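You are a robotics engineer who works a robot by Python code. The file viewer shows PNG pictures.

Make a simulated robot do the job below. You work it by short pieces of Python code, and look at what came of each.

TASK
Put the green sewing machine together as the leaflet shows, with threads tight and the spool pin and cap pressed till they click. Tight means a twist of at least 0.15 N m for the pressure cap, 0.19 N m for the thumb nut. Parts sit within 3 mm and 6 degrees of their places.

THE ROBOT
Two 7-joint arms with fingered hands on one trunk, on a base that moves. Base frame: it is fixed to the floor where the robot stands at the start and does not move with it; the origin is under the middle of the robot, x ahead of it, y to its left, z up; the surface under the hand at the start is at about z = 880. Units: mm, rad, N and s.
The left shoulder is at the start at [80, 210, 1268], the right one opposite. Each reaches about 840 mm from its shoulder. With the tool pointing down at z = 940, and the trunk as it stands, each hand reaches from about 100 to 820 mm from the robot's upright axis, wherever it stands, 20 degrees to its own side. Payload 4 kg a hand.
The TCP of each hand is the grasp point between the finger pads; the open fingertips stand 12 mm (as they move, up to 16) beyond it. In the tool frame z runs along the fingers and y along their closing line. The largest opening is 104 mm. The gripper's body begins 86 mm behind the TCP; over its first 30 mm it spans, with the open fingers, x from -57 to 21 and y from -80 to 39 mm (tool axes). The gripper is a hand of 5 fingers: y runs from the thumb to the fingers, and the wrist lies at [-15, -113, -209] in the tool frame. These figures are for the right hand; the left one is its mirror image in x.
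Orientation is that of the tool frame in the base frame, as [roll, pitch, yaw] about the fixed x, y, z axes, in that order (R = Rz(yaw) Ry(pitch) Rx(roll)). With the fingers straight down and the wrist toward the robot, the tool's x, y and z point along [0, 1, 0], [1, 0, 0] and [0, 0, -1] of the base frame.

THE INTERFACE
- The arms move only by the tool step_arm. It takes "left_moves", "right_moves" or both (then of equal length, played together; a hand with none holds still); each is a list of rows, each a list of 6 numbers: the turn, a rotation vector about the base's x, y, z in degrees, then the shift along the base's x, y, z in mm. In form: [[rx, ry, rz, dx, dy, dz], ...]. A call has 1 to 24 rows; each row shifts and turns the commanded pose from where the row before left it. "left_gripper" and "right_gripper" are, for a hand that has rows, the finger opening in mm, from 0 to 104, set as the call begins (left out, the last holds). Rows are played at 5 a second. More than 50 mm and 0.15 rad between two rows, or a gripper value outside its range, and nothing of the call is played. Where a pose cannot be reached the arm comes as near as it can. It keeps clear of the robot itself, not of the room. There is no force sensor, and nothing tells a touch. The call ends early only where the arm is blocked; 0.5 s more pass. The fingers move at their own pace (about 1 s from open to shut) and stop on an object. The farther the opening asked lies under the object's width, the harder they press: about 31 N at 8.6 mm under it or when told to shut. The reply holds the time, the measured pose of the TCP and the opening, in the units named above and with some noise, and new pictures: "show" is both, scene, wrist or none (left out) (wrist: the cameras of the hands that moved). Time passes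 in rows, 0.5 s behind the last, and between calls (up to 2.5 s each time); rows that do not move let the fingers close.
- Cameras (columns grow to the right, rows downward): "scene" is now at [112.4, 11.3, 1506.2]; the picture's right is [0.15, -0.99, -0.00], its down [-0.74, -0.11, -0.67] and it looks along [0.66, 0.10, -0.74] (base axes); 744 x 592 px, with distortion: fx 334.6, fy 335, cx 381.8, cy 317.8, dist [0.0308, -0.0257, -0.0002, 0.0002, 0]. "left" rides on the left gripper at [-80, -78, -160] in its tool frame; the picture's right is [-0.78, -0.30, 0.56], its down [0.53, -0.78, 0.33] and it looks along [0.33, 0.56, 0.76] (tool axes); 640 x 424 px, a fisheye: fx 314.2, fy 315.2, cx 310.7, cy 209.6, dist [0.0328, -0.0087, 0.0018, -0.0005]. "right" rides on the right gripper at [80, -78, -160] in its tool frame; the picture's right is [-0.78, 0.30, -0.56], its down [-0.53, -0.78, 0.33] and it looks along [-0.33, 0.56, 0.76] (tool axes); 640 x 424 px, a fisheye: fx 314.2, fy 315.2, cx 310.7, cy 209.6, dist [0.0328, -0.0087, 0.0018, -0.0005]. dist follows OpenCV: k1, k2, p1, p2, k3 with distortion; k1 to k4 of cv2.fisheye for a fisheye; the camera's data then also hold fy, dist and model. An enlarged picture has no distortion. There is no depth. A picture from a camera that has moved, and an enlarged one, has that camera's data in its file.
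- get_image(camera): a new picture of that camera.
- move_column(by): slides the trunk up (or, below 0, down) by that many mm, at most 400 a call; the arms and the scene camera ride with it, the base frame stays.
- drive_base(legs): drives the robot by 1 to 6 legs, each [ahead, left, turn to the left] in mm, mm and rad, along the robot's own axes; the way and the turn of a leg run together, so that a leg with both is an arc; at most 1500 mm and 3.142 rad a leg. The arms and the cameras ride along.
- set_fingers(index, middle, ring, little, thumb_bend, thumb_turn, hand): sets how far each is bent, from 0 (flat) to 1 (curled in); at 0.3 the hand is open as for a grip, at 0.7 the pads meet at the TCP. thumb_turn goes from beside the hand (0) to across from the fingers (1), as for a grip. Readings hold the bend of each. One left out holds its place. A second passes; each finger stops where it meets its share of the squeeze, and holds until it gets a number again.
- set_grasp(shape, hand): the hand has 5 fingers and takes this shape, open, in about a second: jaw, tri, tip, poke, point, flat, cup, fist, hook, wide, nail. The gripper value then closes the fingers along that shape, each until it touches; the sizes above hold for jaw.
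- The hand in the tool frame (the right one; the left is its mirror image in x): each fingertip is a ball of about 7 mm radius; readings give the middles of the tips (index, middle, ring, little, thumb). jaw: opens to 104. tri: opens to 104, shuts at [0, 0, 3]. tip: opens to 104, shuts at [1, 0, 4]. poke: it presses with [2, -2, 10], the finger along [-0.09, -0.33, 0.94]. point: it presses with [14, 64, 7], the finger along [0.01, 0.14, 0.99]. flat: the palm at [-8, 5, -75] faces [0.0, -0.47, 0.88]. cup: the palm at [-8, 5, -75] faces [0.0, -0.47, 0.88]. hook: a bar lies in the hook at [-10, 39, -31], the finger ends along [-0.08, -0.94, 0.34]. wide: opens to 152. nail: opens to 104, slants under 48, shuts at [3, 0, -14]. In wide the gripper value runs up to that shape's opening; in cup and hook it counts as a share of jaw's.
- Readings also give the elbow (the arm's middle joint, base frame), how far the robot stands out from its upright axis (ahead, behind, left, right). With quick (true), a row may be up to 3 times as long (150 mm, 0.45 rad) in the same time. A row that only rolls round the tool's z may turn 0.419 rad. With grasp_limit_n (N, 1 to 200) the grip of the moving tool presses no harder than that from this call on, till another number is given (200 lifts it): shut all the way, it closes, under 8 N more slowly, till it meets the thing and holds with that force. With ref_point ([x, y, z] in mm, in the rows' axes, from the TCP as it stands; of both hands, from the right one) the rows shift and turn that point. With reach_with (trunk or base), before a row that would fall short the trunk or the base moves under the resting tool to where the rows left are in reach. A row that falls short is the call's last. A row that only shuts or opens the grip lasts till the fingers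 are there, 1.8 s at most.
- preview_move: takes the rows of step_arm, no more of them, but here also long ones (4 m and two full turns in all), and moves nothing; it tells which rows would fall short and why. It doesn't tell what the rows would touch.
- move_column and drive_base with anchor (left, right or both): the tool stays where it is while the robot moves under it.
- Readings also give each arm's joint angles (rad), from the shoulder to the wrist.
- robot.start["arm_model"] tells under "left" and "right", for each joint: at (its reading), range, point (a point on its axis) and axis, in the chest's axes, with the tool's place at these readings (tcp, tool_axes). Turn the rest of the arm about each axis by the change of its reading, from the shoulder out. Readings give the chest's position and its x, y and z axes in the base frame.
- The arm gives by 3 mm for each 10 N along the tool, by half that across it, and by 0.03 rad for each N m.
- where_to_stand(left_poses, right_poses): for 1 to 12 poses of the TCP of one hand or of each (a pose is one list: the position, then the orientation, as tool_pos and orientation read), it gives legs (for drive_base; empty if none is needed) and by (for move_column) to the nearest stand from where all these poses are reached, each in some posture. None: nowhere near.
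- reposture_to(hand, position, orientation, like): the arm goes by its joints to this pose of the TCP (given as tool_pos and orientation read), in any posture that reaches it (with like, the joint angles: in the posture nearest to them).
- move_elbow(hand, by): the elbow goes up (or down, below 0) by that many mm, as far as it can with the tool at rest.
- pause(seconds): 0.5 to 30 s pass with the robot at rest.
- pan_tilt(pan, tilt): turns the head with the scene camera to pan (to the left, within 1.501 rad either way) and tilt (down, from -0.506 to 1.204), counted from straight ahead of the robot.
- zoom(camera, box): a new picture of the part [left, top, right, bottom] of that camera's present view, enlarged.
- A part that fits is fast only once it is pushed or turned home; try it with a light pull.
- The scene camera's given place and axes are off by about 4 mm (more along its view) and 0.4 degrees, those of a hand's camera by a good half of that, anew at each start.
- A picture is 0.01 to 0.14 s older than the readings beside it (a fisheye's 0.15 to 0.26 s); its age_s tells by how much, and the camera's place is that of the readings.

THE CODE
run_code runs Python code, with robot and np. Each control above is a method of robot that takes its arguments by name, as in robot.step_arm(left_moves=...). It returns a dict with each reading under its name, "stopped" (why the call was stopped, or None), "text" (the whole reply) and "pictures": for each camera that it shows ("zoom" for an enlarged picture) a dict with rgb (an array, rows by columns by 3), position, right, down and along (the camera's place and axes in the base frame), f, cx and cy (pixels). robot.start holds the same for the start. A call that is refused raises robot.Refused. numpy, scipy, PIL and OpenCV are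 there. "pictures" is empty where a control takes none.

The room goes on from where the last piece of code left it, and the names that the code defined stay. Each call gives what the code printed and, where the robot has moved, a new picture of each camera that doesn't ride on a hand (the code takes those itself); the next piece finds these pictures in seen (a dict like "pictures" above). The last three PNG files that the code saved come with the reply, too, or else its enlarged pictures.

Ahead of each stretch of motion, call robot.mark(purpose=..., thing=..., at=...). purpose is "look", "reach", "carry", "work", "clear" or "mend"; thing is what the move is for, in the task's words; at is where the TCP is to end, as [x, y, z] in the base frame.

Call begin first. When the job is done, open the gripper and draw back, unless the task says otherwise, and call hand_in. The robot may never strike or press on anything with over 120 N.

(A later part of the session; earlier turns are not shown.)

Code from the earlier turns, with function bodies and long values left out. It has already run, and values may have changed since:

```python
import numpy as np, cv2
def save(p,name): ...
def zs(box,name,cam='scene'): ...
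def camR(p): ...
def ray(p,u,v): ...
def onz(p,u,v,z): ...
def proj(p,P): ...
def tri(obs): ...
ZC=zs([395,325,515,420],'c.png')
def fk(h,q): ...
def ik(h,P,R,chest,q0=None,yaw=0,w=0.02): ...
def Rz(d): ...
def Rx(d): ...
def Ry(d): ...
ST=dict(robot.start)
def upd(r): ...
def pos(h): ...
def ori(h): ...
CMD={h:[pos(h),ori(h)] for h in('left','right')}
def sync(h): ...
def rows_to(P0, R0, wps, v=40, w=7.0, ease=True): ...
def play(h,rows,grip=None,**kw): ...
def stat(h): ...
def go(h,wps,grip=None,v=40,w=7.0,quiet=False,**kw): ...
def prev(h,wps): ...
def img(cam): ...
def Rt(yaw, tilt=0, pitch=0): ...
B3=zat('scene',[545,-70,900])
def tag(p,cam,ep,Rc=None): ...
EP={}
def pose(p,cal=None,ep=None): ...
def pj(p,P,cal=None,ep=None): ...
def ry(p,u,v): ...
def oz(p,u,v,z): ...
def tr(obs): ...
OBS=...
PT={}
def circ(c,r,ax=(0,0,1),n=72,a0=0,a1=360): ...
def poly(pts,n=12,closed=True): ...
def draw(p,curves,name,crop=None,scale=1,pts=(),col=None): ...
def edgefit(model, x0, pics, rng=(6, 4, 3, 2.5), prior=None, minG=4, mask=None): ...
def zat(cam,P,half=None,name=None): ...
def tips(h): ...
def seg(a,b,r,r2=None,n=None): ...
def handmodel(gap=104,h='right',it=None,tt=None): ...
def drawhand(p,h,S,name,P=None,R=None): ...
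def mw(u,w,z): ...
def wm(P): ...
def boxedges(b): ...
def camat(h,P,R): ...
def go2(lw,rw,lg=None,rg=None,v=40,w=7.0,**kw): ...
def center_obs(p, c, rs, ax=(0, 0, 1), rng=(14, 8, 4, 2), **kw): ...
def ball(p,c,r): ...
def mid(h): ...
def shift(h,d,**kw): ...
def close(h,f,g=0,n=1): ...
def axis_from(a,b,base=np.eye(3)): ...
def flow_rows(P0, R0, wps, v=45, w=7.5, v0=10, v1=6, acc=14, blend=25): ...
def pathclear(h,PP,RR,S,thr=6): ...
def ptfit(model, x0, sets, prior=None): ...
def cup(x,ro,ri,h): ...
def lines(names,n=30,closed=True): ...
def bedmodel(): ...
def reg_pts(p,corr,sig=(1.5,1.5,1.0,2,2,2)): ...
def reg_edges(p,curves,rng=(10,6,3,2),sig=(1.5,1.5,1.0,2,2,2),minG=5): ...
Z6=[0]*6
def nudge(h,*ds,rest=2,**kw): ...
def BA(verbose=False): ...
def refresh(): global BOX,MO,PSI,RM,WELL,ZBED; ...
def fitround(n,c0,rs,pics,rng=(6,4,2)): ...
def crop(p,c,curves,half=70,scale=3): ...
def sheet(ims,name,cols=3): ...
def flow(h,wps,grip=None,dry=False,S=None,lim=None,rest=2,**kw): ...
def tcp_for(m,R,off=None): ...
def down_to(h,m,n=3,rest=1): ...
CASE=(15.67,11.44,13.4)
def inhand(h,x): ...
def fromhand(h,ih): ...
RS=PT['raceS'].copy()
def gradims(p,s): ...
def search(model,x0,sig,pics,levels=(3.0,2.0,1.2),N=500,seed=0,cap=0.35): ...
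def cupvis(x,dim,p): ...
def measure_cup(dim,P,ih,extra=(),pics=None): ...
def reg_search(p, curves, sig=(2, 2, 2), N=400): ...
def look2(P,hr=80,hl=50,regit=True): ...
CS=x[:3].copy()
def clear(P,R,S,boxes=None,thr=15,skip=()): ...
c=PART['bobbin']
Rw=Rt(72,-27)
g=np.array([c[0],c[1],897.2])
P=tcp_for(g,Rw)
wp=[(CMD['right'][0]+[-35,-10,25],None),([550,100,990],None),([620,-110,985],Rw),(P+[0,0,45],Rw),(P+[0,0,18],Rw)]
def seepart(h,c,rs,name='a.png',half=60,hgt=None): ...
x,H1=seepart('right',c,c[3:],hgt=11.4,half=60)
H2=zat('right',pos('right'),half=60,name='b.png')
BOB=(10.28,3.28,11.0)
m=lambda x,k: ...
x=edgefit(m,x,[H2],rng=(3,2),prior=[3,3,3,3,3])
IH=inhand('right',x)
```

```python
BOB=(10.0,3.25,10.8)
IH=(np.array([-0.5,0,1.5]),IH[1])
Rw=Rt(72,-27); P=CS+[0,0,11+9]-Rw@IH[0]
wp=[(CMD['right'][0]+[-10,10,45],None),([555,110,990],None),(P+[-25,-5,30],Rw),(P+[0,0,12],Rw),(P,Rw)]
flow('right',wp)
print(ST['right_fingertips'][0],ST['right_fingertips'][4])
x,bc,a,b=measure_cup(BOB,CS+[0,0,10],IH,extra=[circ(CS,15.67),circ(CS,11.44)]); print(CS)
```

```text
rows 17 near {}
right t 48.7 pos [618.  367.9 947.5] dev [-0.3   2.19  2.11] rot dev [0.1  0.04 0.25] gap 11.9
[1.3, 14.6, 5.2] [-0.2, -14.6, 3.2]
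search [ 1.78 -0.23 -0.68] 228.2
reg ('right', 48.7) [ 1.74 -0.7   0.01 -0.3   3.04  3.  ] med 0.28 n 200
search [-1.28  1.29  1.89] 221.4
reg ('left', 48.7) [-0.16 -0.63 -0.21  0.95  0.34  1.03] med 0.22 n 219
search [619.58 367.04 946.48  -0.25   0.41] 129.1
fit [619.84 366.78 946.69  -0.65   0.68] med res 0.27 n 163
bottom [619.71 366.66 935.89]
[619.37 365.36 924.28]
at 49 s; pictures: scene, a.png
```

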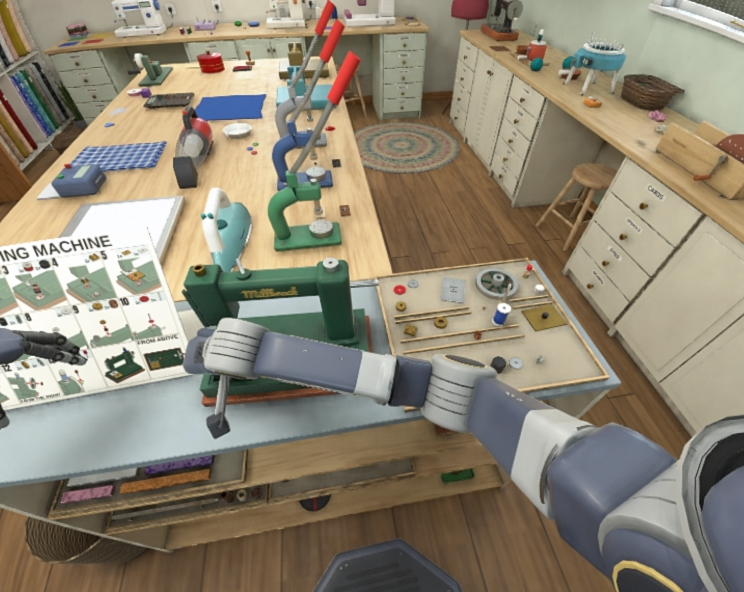

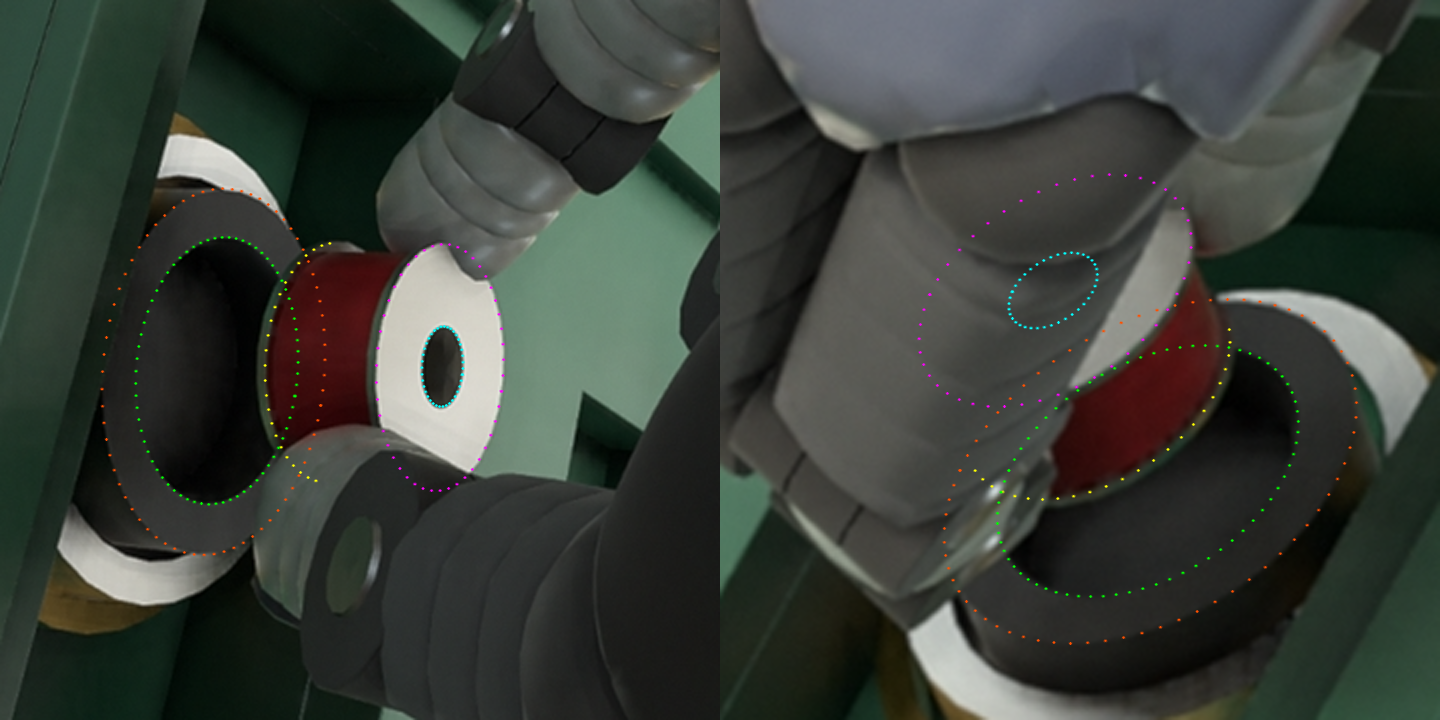

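```python
IH=inhand('right',x-np.r_[EP[a['ep']][:3],0,0])
nudge('right',(-0.3,-1.3,-6),(0,0,-4),(0,0,-1.7),rest=2)
x,bc,a,b=measure_cup(BOB,CS+[0,0,10],IH,extra=[circ(CS,15.67),circ(CS,11.44)]); print(CS)
```

```text
right t 49.8 pos [617.6 363.5 935.4] dev [-0.4  -0.91  1.71] rot dev [-0.01  0.08  0.25] gap 11.9
search [ 0.48 -1.27 -0.32] 210.0
reg ('right', 49.8) [ 0.63 -1.27 -0.63 -0.38 -0.22  0.58] med 0.21 n 126
search [-0.19  0.12 -0.22] 227.8
reg ('left', 49.8) [-0.43 -0.73 -0.11  1.58  0.07  1.65] med 0.25 n 225
search [615.79 361.88 938.12  -1.97   1.34] 123.8
fit [615.89 361.79 938.04  -0.88   1.22] med res 0.29 n 169
bottom [615.66 361.63 927.24]
[619.37 365.36 924.28]
at 50 s; pictures: scene, a.png
```

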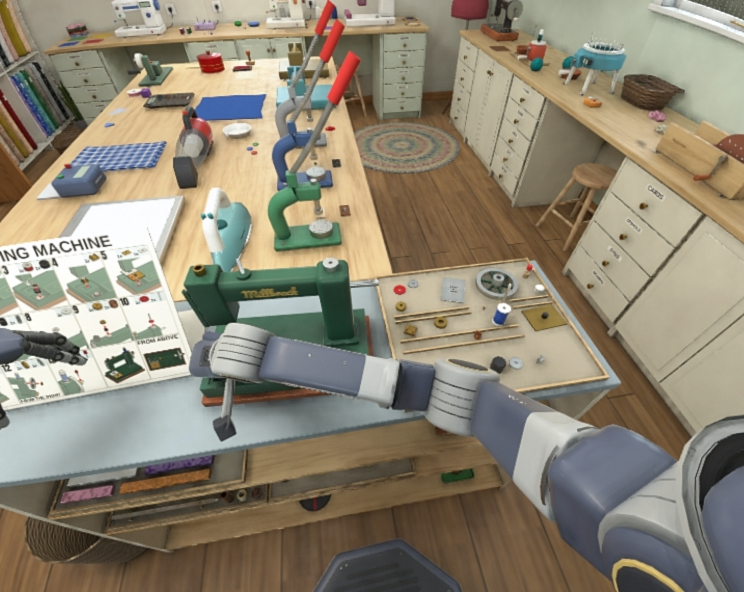

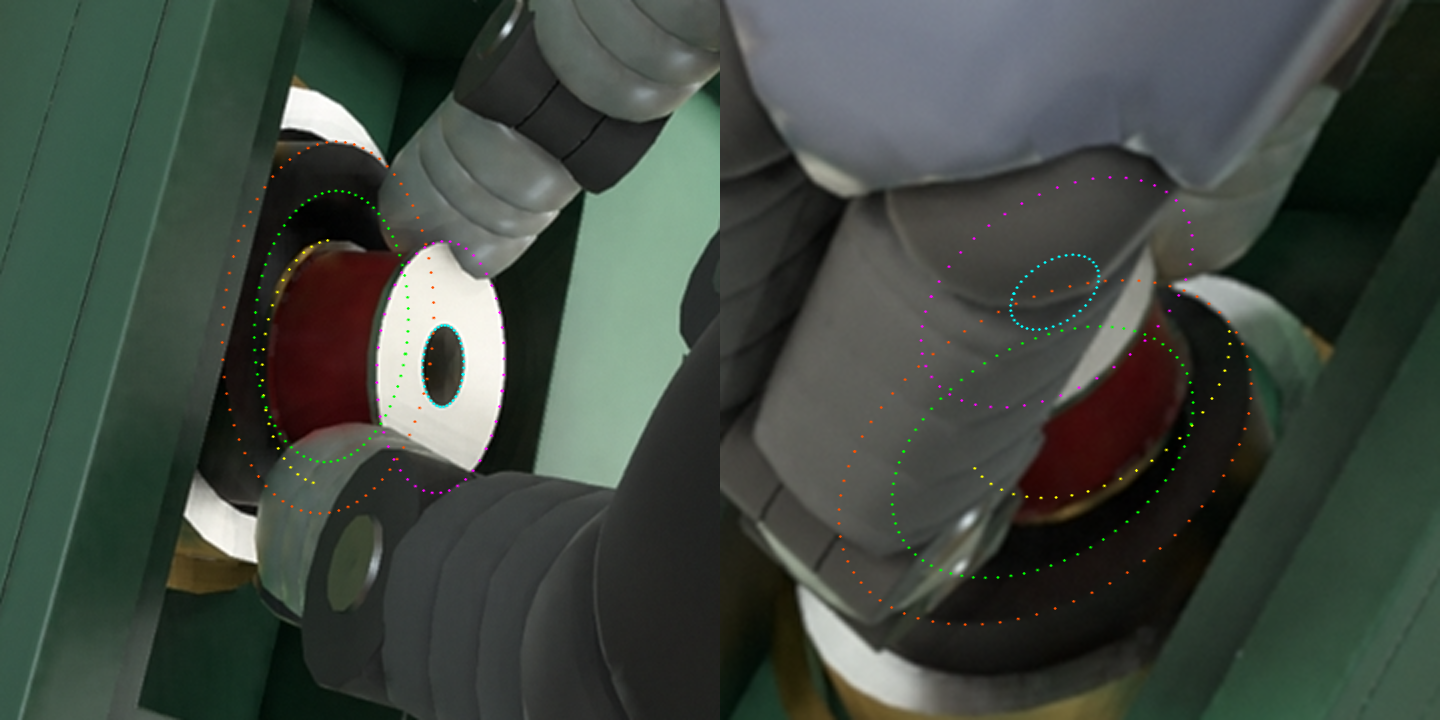

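```python
def measure_rigid(model,x0,a,b,curves=None,sig=(1.5,1.5,1.5)):
    # part rigid in the right hand: one shift d moves the part and the right camera together
    curves=curves or bedmodel()+[np.linspace(PT['bedFL'],mw(-101.5,-100,ZBED),60),circ(CS,15.67,n=40),circ(RS,20.4,n=40)]
    EP[a['ep']]=np.zeros(6)
    m=lambda d,k:([c-d for c in curves] if k==0 else [c+d for c in model(x0,b)])
    d=search(m,[0,0,0],sig,[a,b],N=250); d=edgefit(m,d,[a,b],rng=(3,2),minG=2)
    EP[a['ep']]=np.r_[d,0,0,0]; return x0+np.r_[d,np.zeros(len(x0)-3)]
x=measure_rigid(lambda x,p:cupvis(x,BOB,p),fromhand('right',IH),a,b); print(x,CS)
sheet([crop(p,x[:3]-[0,0,8],cupvis(x,BOB,p)+[circ(CS,15.67),circ(CS,11.44),circ(RS,20.4)],half=hf,scale=s) for p,hf,s in((a,180,2),(b,120,3))],'a.png',2)
```

```text
search [ 0.39 -1.31 -0.24] 255.9
fit [ 0.59 -1.3  -0.56] med res 0.5 n 331
[618.28 361.79 934.02  -0.76   0.71] [619.37 365.36 924.28]
at 50 s; pictures: a.png
```

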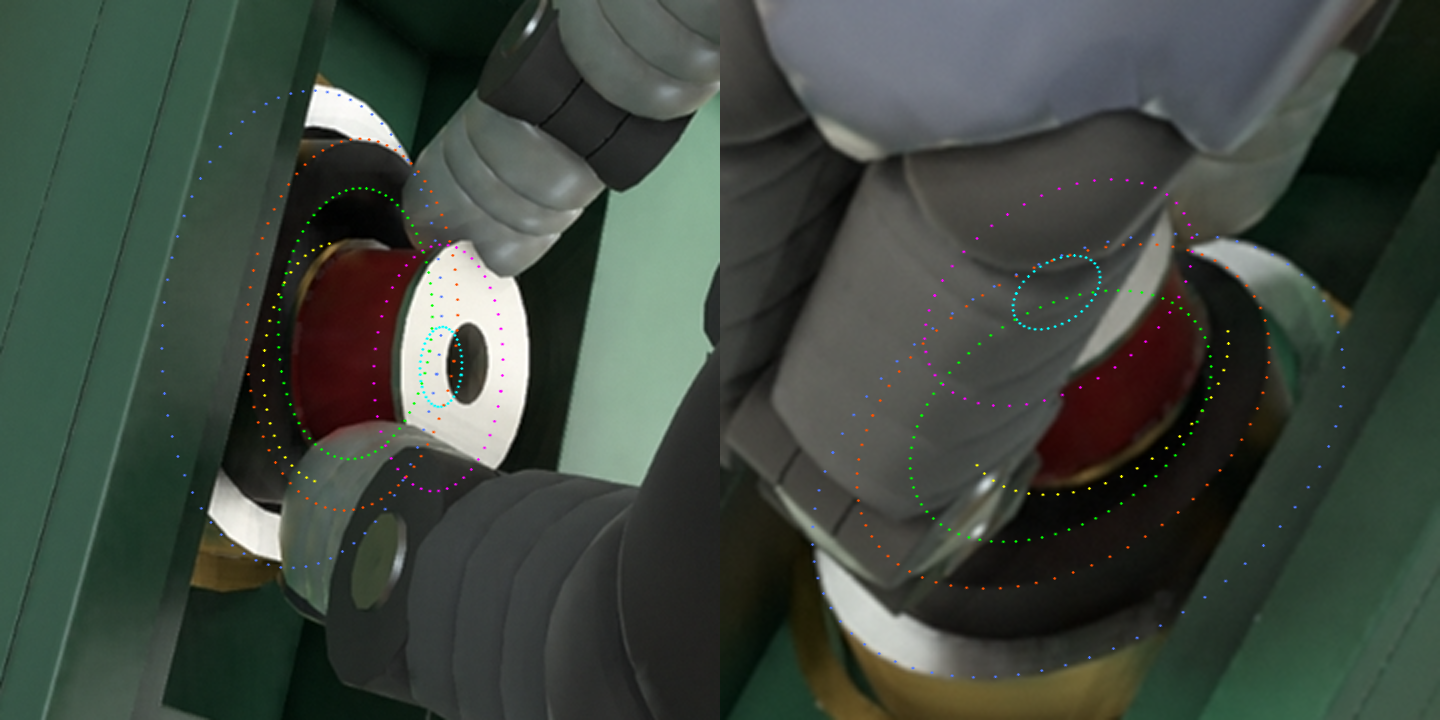

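```python
BOB=(10.0,3.25,11.4)
m=lambda x,k:cupvis(x,BOB,(a,b)[k])
x=search(m,[619.8,361.8,935.5,-0.7,0.7],[0.8,0.8,0.8,0.5,0.5],[a,b],levels=(2,1.2),N=300); x=edgefit(m,x,[a,b],rng=(3,2),minG=2)
bc=x[:3]-BOB[2]*axis_from(*x[3:]); print(bc,CS)
sheet([crop(p,x[:3]-[0,0,8],cupvis(x,BOB,p)+[circ(CS,15.67),circ(CS,11.44),circ(RS,20.4)],half=hf,scale=s) for p,hf,s in((a,180,2),(b,120,3))],'a.png',2)
print(ST['right_joint angles'],ST['chest position'],ST['right_elbow'])
```

```text
search [618.64 362.45 936.57  -0.32  -0.24] 126.6
fit [618.71 362.27 936.25  -0.5    0.26] med res 0.32 n 160
[618.66 362.17 924.85] [619.37 365.36 924.28]
[-0.262, 0.885, -1.037, 1.225, 0.339, -1.045, -0.124] [114.9, 168.7, 1267.5] [413.4, -2.1, 1068.1]
at 50 s; pictures: a.png
```

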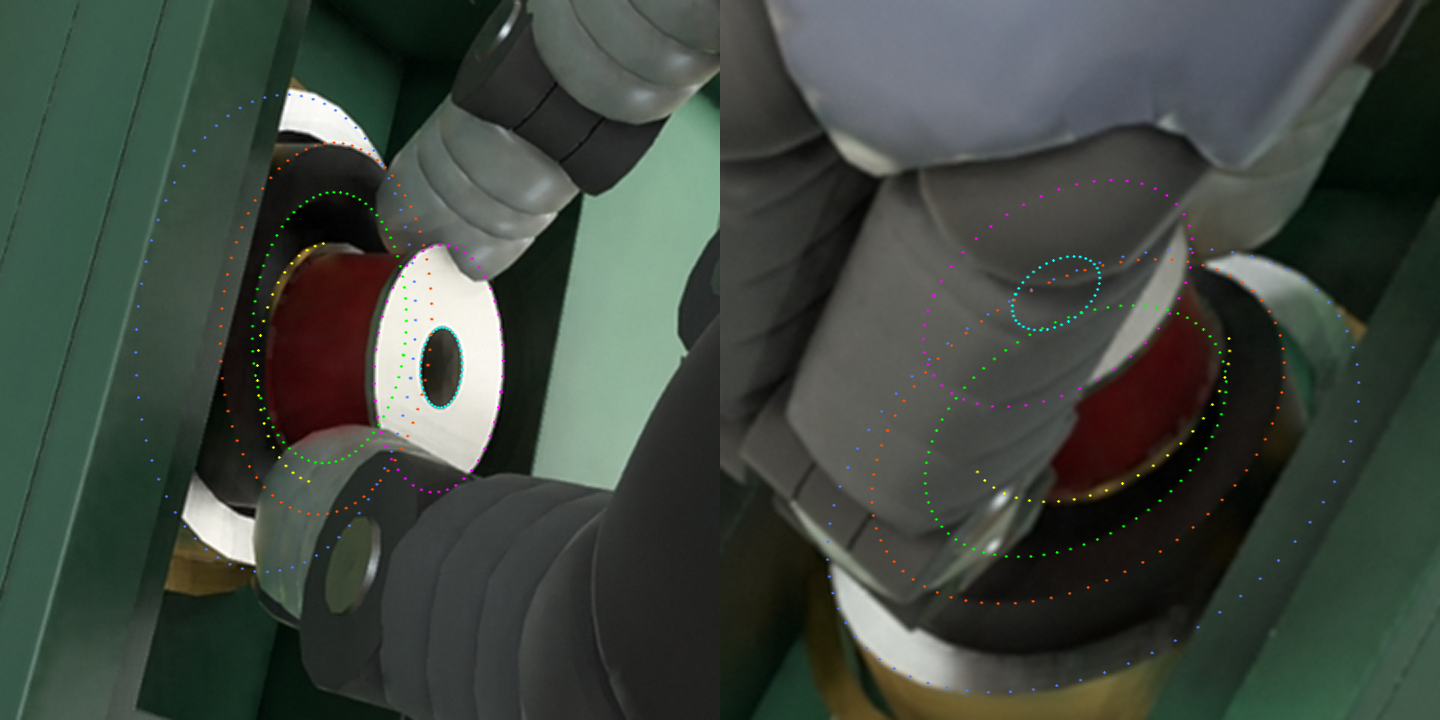

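```python
LOG=[]
_play=play
def play(h,rows,grip=None,**kw):
    r=_play(h,rows,grip,**kw)
    LOG.append(dict(h=h,t=ST['clock'],cmd=CMD[h][0].copy(),R=CMD[h][1].copy(),pos=pos(h),q=np.array(ST[h+'_joint angles']),chest=np.array(ST['chest position']),axes=np.array(ST['chest axes']),rows=np.array(rows))); return r
def fkw(h):
    p,R,_=fk(h,np.array(ST[h+'_joint angles'])); return np.array(ST['chest position'])+np.array(ST['chest axes']).T@p
print(fkw('right'),pos('right'))
xprev=x.copy(); p0=pos('right')
nudge('right',(0.4,2.2,0.3),rest=2); print(fkw('right'),ST['right_joint angles'],ST['chest position'])
a,b=look2(CS+[0,0,10])
m=lambda x,k:cupvis(x,BOB,(a,b)[k])
x=search(m,xprev+[0.4,2.5,0.3,0,0],[1,1.2,0.8,0.5,0.5],[a,b],levels=(2.5,1.2),N=400); x=edgefit(m,x,[a,b],rng=(3,2),minG=2)
bc=x[:3]-BOB[2]*axis_from(*x[3:]); print(bc,CS,'moved',x-xprev,'read',pos('right')-p0)
sheet([crop(p,x[:3]-[0,0,8],cupvis(x,BOB,p)+[circ(CS,15.67),circ(CS,11.44),circ(RS,20.4)],half=hf,scale=s) for p,hf,s in((a,180,2),(b,120,3))],'a.png',2)
```

```text
[614.99 364.08 938.12] [617.6 363.5 935.4]
right t 50.5 pos [616.9 366.  935.3] dev [-1.5  -0.61  1.31] rot dev [0.1  0.04 0.25] gap 11.9
[615.44 365.71 937.46] [-0.269, 0.888, -1.035, 1.215, 0.339, -1.042, -0.122] [114.8, 168.7, 1267.6]
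search [ 0.46  0.33 -0.05] 215.4
reg ('right', 50.5) [ 0.03  0.22  0.02  0.07 -0.35  0.09] med 0.26 n 139
search [-0.83  0.71  0.97] 220.4
reg ('left', 50.5) [-0.51 -0.54 -0.03  1.    0.1   1.5 ] med 0.22 n 224
search [617.31 364.28 937.27  -1.21   0.36] 126.8
fit [617.48 364.14 936.92  -1.05  -0.32] med res 0.24 n 160
[617.55 363.93 925.52] [619.37 365.36 924.28] moved [-1.23  1.87  0.66 -0.55 -0.58] read [-0.7  2.5 -0.1]
at 51 s; pictures: scene, a.png
```

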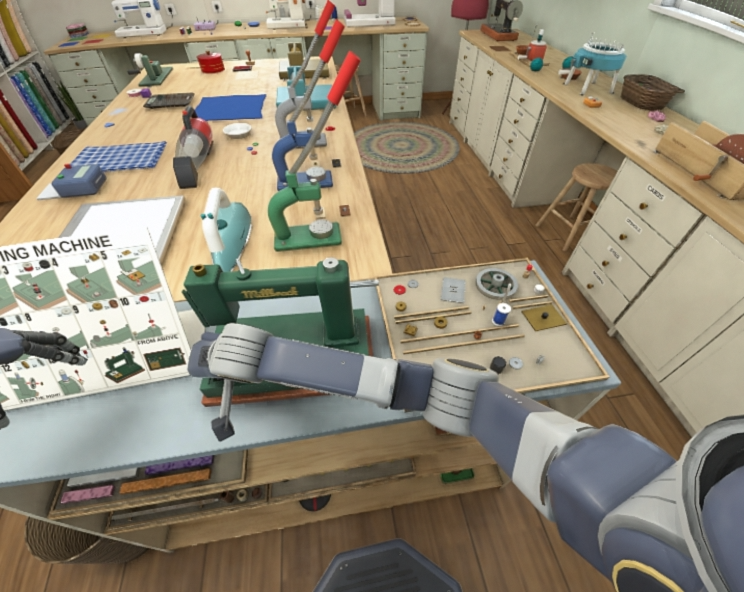

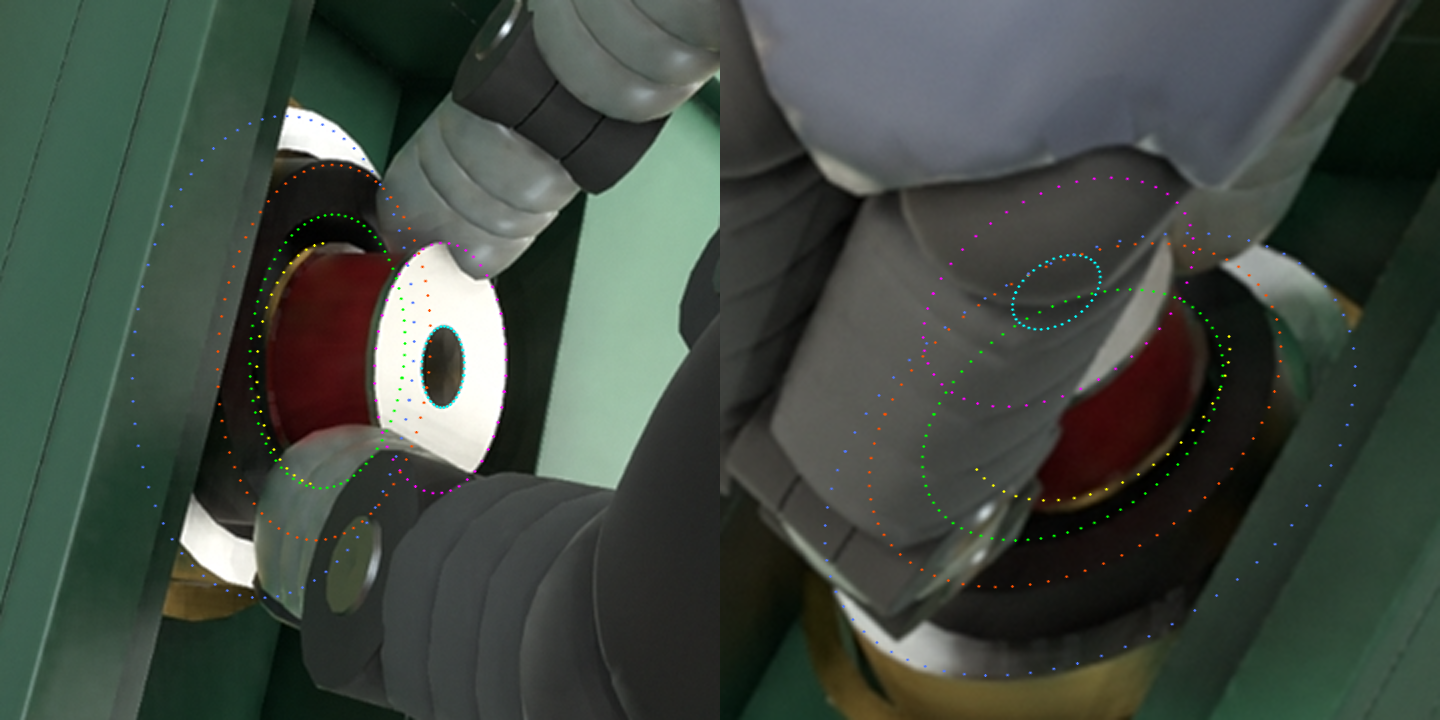

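```python
nudge('right',(0.3,0.7,-1.8),rest=1)
robot.mark(purpose='clear',thing='bobbin',at=list(CS+[-8,0,35]))
play('right',[Z6],grip=26); stat('right')
nudge('right',(-1,0,7),(-6,0,16))
a,b=look2(CS)
m=lambda x,k:[circ(x[:3],r*x[5],axis_from(x[3],x[4]),n=48) for r in BOB[:2]]
x=search(m,[*CS[:2],925.5,0,0,1],[1.5,1.5,2.5,3,3,0.01],[a,b]); x=edgefit(m,x,[a,b],rng=(3,2),minG=2)
sheet([crop(p,x[:3],m(x,0)+[circ(CS,15.67),circ(CS,11.44)],half=hf,scale=s) for p,hf,s in((a,150,2),(b,100,3))],'a.png',2)
```

```text
right t 51.0 pos [617.3 366.4 935. ] dev [-1.4  -0.91  2.81] rot dev [ 0.1  -0.14  0.44] gap 11.9
right t 52.5 pos [616.5 366.  933.5] dev [-2.2  -1.31  1.31] rot dev [-0.01  0.08  0.3 ] gap 23.7
right t 53.5 pos [611.1 366.2 956.9] dev [-0.6  -1.11  1.71] rot dev [0.1  0.04 0.3 ] gap 23.3
search [-0.9   0.26  1.75] 243.2
reg ('right', 53.5) [-0.62  0.11  1.01 -0.11 -1.42  0.45] med 0.29 n 205
search [-1.67  1.79  2.47] 220.0
reg ('left', 53.5) [-0.58 -0.53 -0.08  0.74  0.02  1.26] med 0.21 n 219
search [619.67 369.04 931.51  -8.62   2.43   1.  ] 123.3
fit [619.71 368.76 931.77  -9.03   1.93   1.  ] med res 0.43 n 116
at 54 s; pictures: scene, a.png
```

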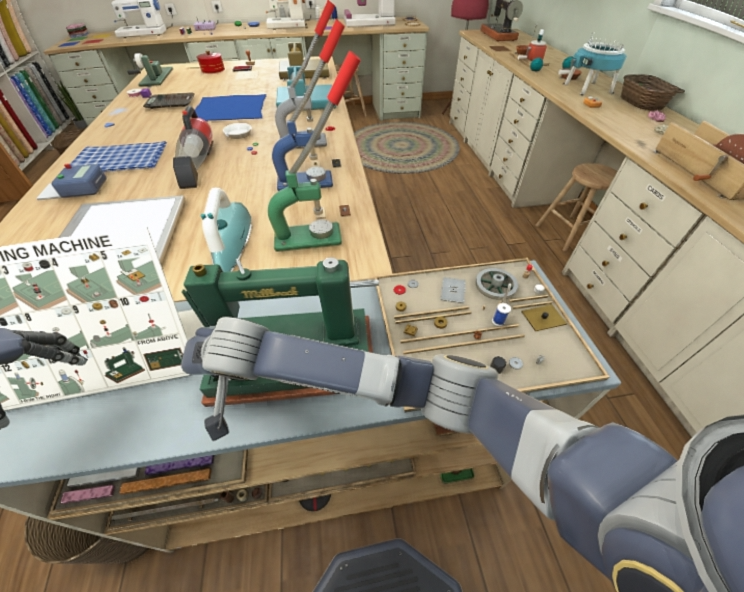

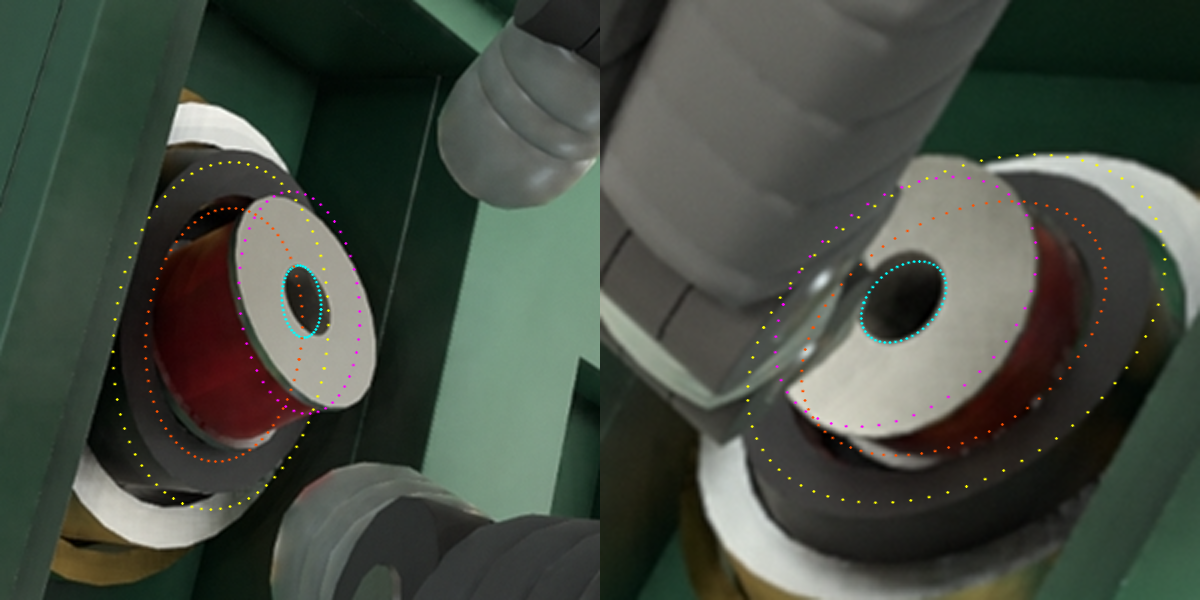

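```python
m=lambda x,k:cupvis(x,BOB,(a,b)[k])
x=search(m,[620,369,932,-18,5],[1.5,1.5,1.5,5,5],[a,b],N=700); x=edgefit(m,x,[a,b],rng=(3,2),minG=2)
m2=lambda x,k:cupvis(x,CASE,(a,b)[k])[:2]
xc=search(m2,[*CS,0,0],[1,1,0.5,1,1],[a,b]); xc=edgefit(m2,xc,[a,b],rng=(3,2),minG=2)
ax=axis_from(*x[3:]); bcirc=circ(x[:3]-BOB[2]*ax,10,ax); i=bcirc[:,2].argmax(); j=bcirc[:,2].argmin()
print('bottom high',bcirc[i],np.linalg.norm(bcirc[i,:2]-xc[:2]),'low',bcirc[j],np.linalg.norm(bcirc[j,:2]-xc[:2]))
sheet([crop(p,x[:3],cupvis(x,BOB,p)+m2(xc,0),half=hf,scale=s) for p,hf,s in((a,120,3),(b,90,4))],'a.png',2)
```

```text
search [619.13 368.94 932.77 -22.11  -1.4 ] 181.7
fit [619.57 368.87 932.48 -23.34  -3.16] med res 0.27 n 199
search [619.35 366.9  924.53   0.32   0.98] 106.3
fit [619.7  366.71 924.31  -0.28   0.76] med res 0.46 n 143
bottom high [621.73 355.32 926.02] 11.57377286649882 low [619.08 373.46 918.04] 6.771446382129617
at 54 s; pictures: a.png
```

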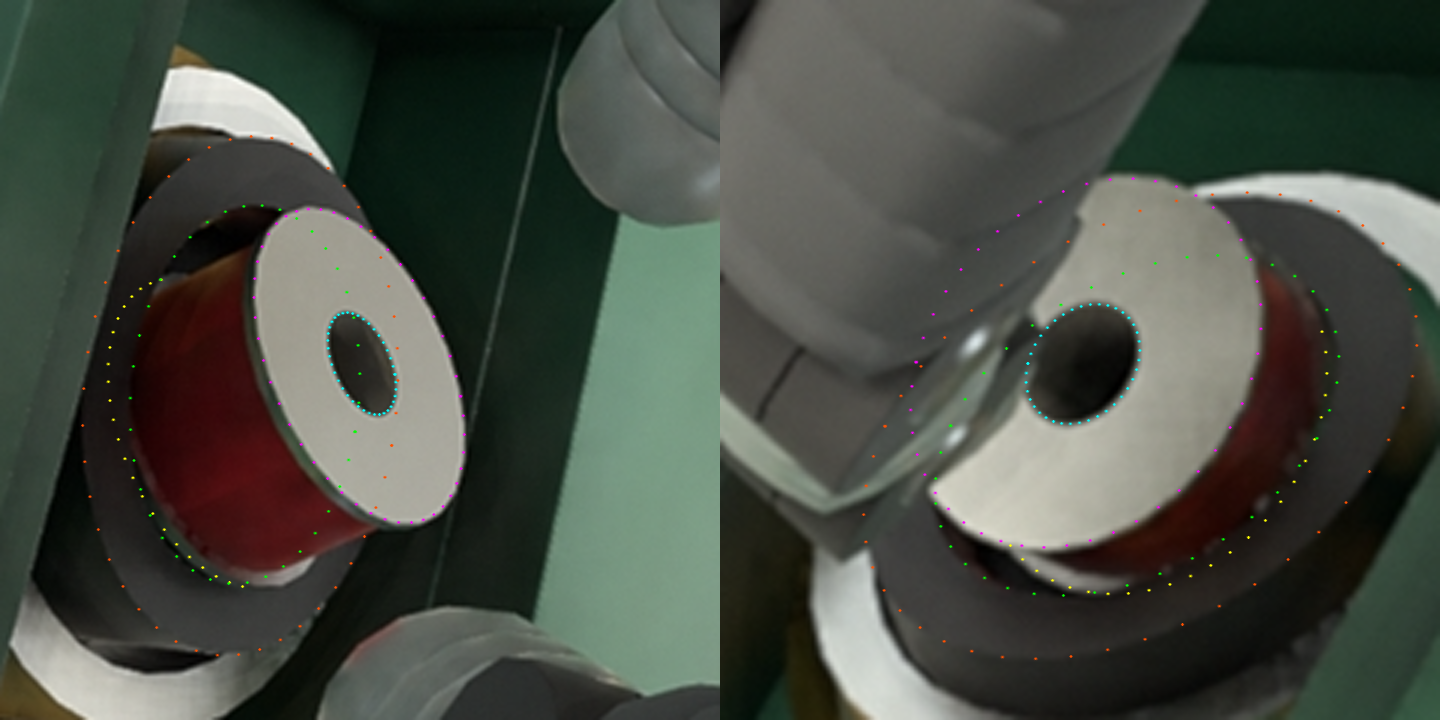

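```python
robot.mark(purpose='mend',thing='bobbin',at=[626,372,937])
T=tips('right')+EP[a['ep']][:3]; print(T[[0,4]])
d=np.array([621.0,347.5,933.8])-T[4]; print(d)
nudge('right',(d[0],d[1],d[2]*0.45),(0,0,d[2]*0.4),(0,0,d[2]*0.15),(0,2.5,0),(0,2.0,0),(0,1.7,0),rest=2)
a,b=look2(CS)
sheet([crop(p,CS+[0,0,5],[],half=hf,scale=s) for p,hf,s in((a,180,2),(b,120,3))],'a.png',2); print(tips('right')[4]+EP[a['ep']][:3])
```

```text
[[618.51 385.38 954.51]
 [605.77 345.46 955.34]]
[ 15.23   2.04 -21.54]
right t 55.6 pos [625.5 374.7 932.9] dev [-1.43 -0.84 -0.74] rot dev [0.1  0.04 0.42] gap 29.8
search [-0.66  0.48 -0.17] 181.5
reg ('right', 55.6) [-1.34  0.43  0.29  0.12  0.31 -0.27] med 0.27 n 133
search [ 0.81 -1.42 -2.17] 167.2
reg ('left', 55.6) [ 0.2  -0.68 -0.92  0.33  0.08  0.2 ] med 0.25 n 156
[619.49 354.27 930.62]
at 56 s; pictures: scene, a.png
```

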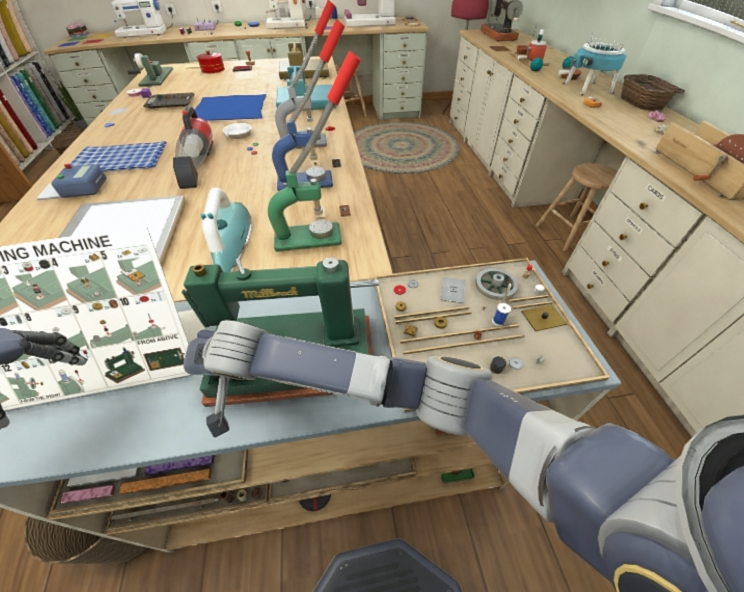

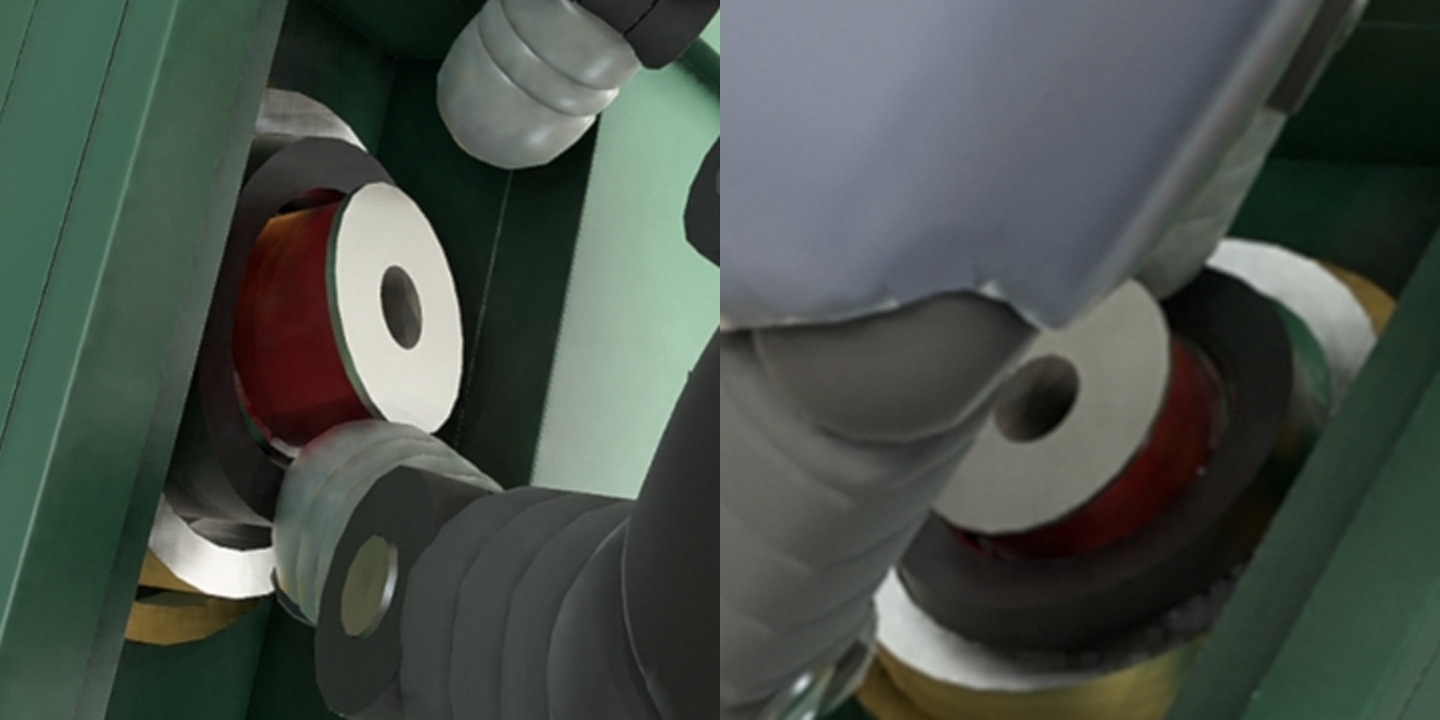

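```python
nudge('right',(0,-3,0.5),(-2,-2,8),(-10,-3,14),rest=2)
a,b=look2(CS)
sheet([crop(p,CS+[0,0,5],[],half=hf,scale=s) for p,hf,s in((a,120,3),(b,90,4))],'a.png',2)
```

```text
right t 56.7 pos [613.3 367.4 956.6] dev [-1.63 -0.14  0.46] rot dev [0.1  0.04 0.42] gap 26.7
search [ 0.49 -0.47 -1.48] 251.5
reg ('right', 56.7) [-0.13 -0.39 -0.85 -1.76  0.38  0.14] med 0.26 n 218
search [-0.68  0.53  0.71] 215.5
reg ('left', 56.7) [-0.33 -0.83 -0.04  1.48  0.21  1.1 ] med 0.24 n 215
at 57 s; pictures: scene, a.png
```

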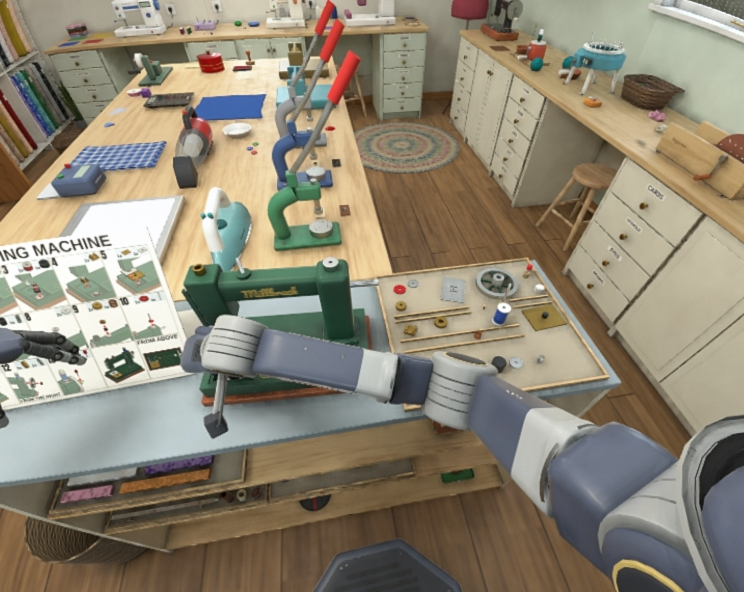

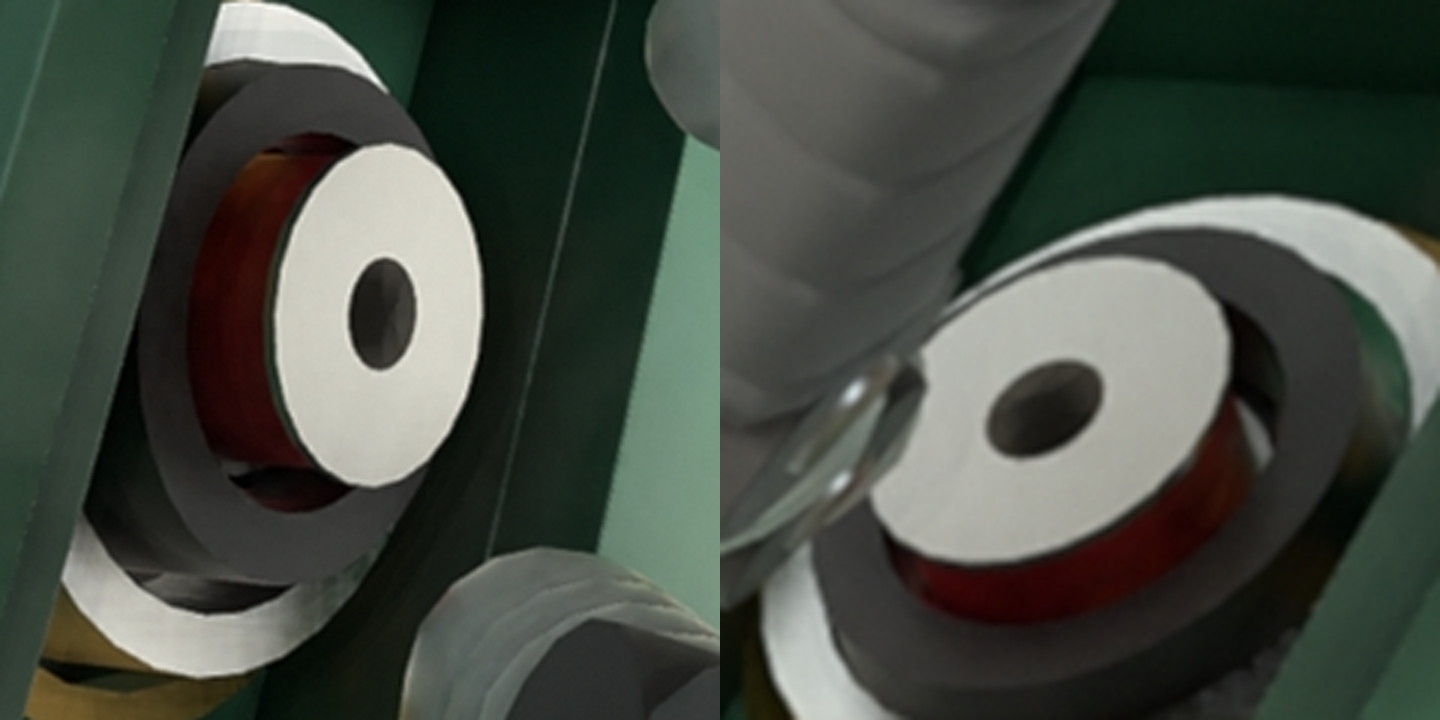

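```python
m=lambda x,k:[circ(x[:3],r*x[5],axis_from(x[3],x[4]),n=48) for r in BOB[:2]]
x=search(m,[*CS[:2],929,0,0,1],[1.5,1.5,2.5,3,3,0.01],[a,b]); x=edgefit(m,x,[a,b],rng=(3,2),minG=2)
m2=lambda x,k:cupvis(x,CASE,(a,b)[k])[:2]
xc=search(m2,[*CS,0,0],[1,1,0.5,1,1],[a,b]); xc=edgefit(m2,xc,[a,b],rng=(3,2),minG=2)
m3=lambda x,k:[circ(x[:3],r,axis_from(x[3],x[4])) for r in (20.4,16.77)]
xr_=search(m3,[*RS,0,0],[0.7,0.7,0.5,1,1],[a,b]); xr_=edgefit(m3,xr_,[a,b],rng=(3,2),minG=2)
print(wm(x[:3]),wm(xc[:3]),wm(xr_[:3]))
# case floor from the hover picture of the case on the tray
cc=np.array([537.7,9.6,903.2])
sheet([crop(p,cc,[circ(cc,11.44)]+[circ(cc-[0,0,d],11.44,a0=-80,a1=80,n=20) for d in (6,8,10)],half=60,scale=5) for p in (ZC,B3)],'b.png',2)
```

```text
search [620.34 368.42 929.4   -0.88  -2.21   0.99] 186.5
fit [620.31 368.48 929.37  -0.13  -0.15   1.01] med res 0.19 n 192
search [620.02 367.55 924.52  -1.19  -1.  ] 124.4
fit [620.05 367.7  924.35  -0.67  -0.49] med res 0.38 n 141
search [620.03 366.73 919.55  -1.06  -0.28] 169.4
fit [619.9  366.76 919.37  -0.31  -0.26] med res 0.26 n 178
[-61.41   2.79 929.37] [-61.59   1.98 924.35] [-61.66   1.04 919.37]
at 57 s; pictures: b.png
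```

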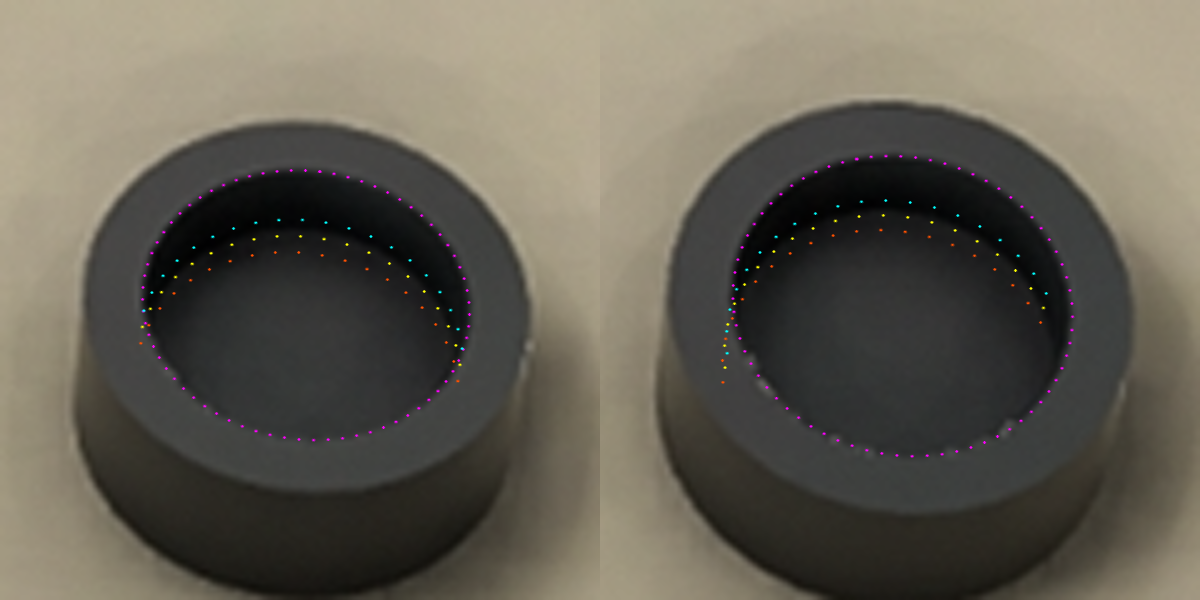

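```python
robot.mark(purpose='mend',thing='bobbin',at=[614,364,935])
T=tips('right')+EP[a['ep']][:3]; print(T[[0,4]])
d=np.array([621.3,389.0,933.0])-T[0]; print(d)
nudge('right',(d[0],d[1],d[2]*0.5),(0,0,d[2]*0.35),(0,0,d[2]*0.15),(0,-2.5,0),(0,-1.5,0),rest=2)
def bobpos():
    global a,b
    a,b=look2(CS)
    x=search(m,[620,367,929.4,0,0,1],[1.,1.5,0.5,1,1,0.01],[a,b],N=250); x=edgefit(m,x,[a,b],rng=(3,2),minG=2); print('bobbin',wm(x[:3]),'index',tips('right')[0]+EP[a['ep']][:3])
    sheet([crop(p,CS+[0,0,5],m(x,0),half=hf,scale=s) for p,hf,s in((a,180,2),(b,120,3))],'a.png',2); return x
x=bobpos()
```

```text
[[620.51 386.09 951.8 ]
 [608.5  346.15 953.18]]
[  0.79   2.91 -18.8 ]
right t 58.2 pos [615.5 366.3 938.5] dev [-0.22 -0.15  1.16] rot dev [ 0.06 -0.07  0.25] gap 26.7
search [-0.08 -0.84  0.24] 211.5
reg ('right', 58.2) [-0.1  -0.77 -0.07 -1.89 -0.83  0.38] med 0.28 n 142
search [-0.4   0.34  0.57] 213.9
reg ('left', 58.2) [-0.17 -1.11 -0.01  2.19  0.    1.15] med 0.24 n 203
search [620.35 368.36 929.67   0.18   0.34   1.02] 131.8
fit [620.22 368.49 929.39  -0.11  -0.1    1.01] med res 0.16 n 149
bobbin [-61.51   2.78 929.39] index [622.8  384.59 934.49]
at 58 s; pictures: scene, a.png
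```

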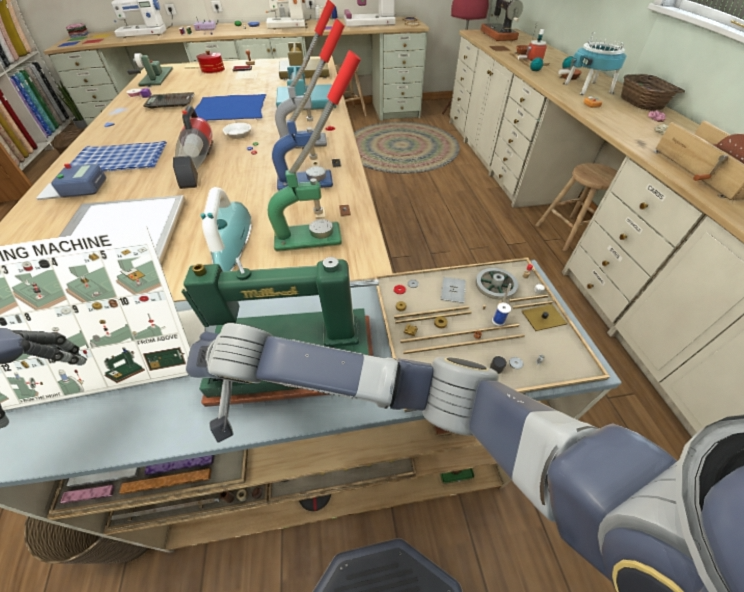

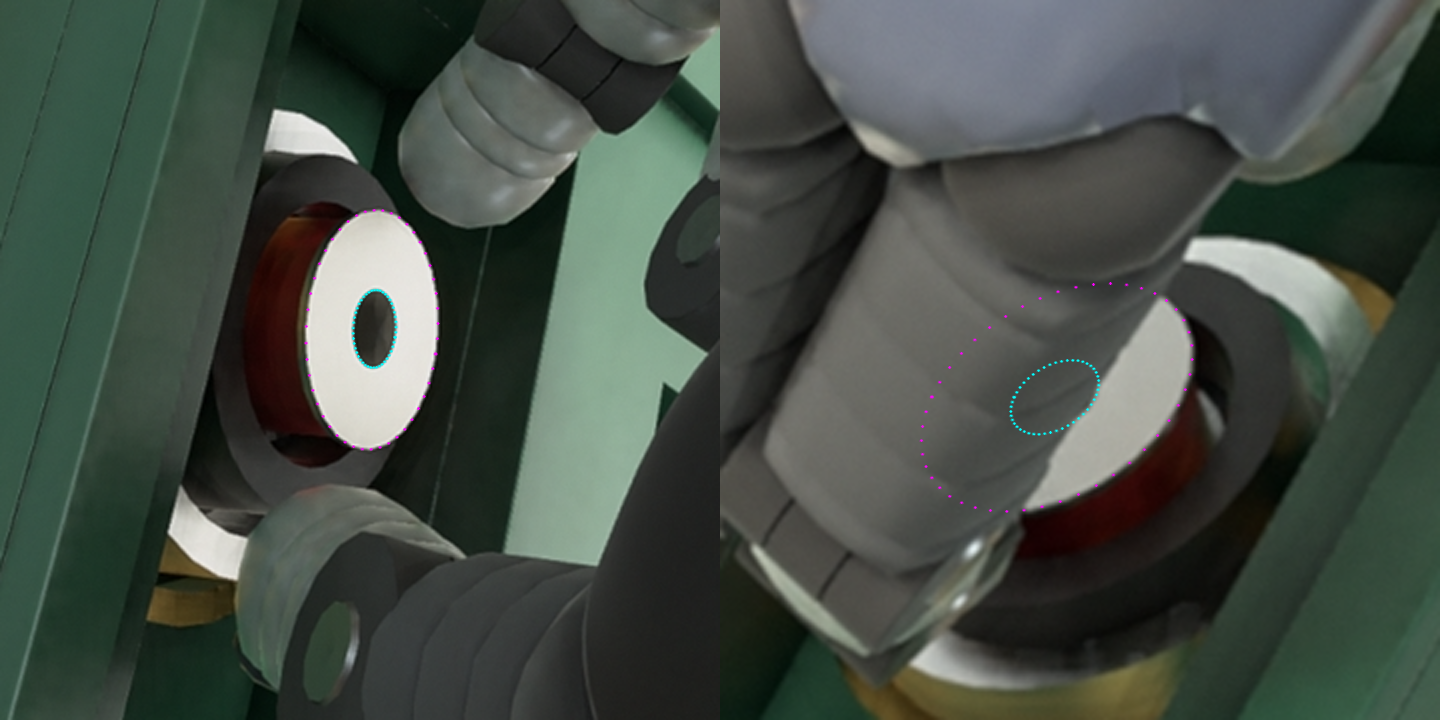

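```python
nudge('right',(-1.5,0,-2.5),(0,-1.6,0),(0,-1.5,0),rest=2)
x=bobpos()
```

```text
right t 59.3 pos [612.  363.7 935.7] dev [-2.22  0.35  0.86] rot dev [ 0.11 -0.08  0.44] gap 26.7
search [ 1.88 -1.3  -0.55] 177.6
reg ('right', 59.3) [ 0.83 -1.33  0.04 -0.4  -0.37  0.4 ] med 0.22 n 124
search [-1.08  0.93  1.75] 217.2
reg ('left', 59.3) [-0.2  -0.83 -0.14  0.7   0.28  1.48] med 0.25 n 207
search [619.33 366.95 929.68  -1.37  -1.05   0.99] 119.1
fit [619.59 367.22 929.67  -0.35  -0.27   1.  ] med res 0.25 n 142
bobbin [-62.     1.47 929.67] index [620.17 381.46 931.82]
at 59 s; pictures: scene, a.png
```

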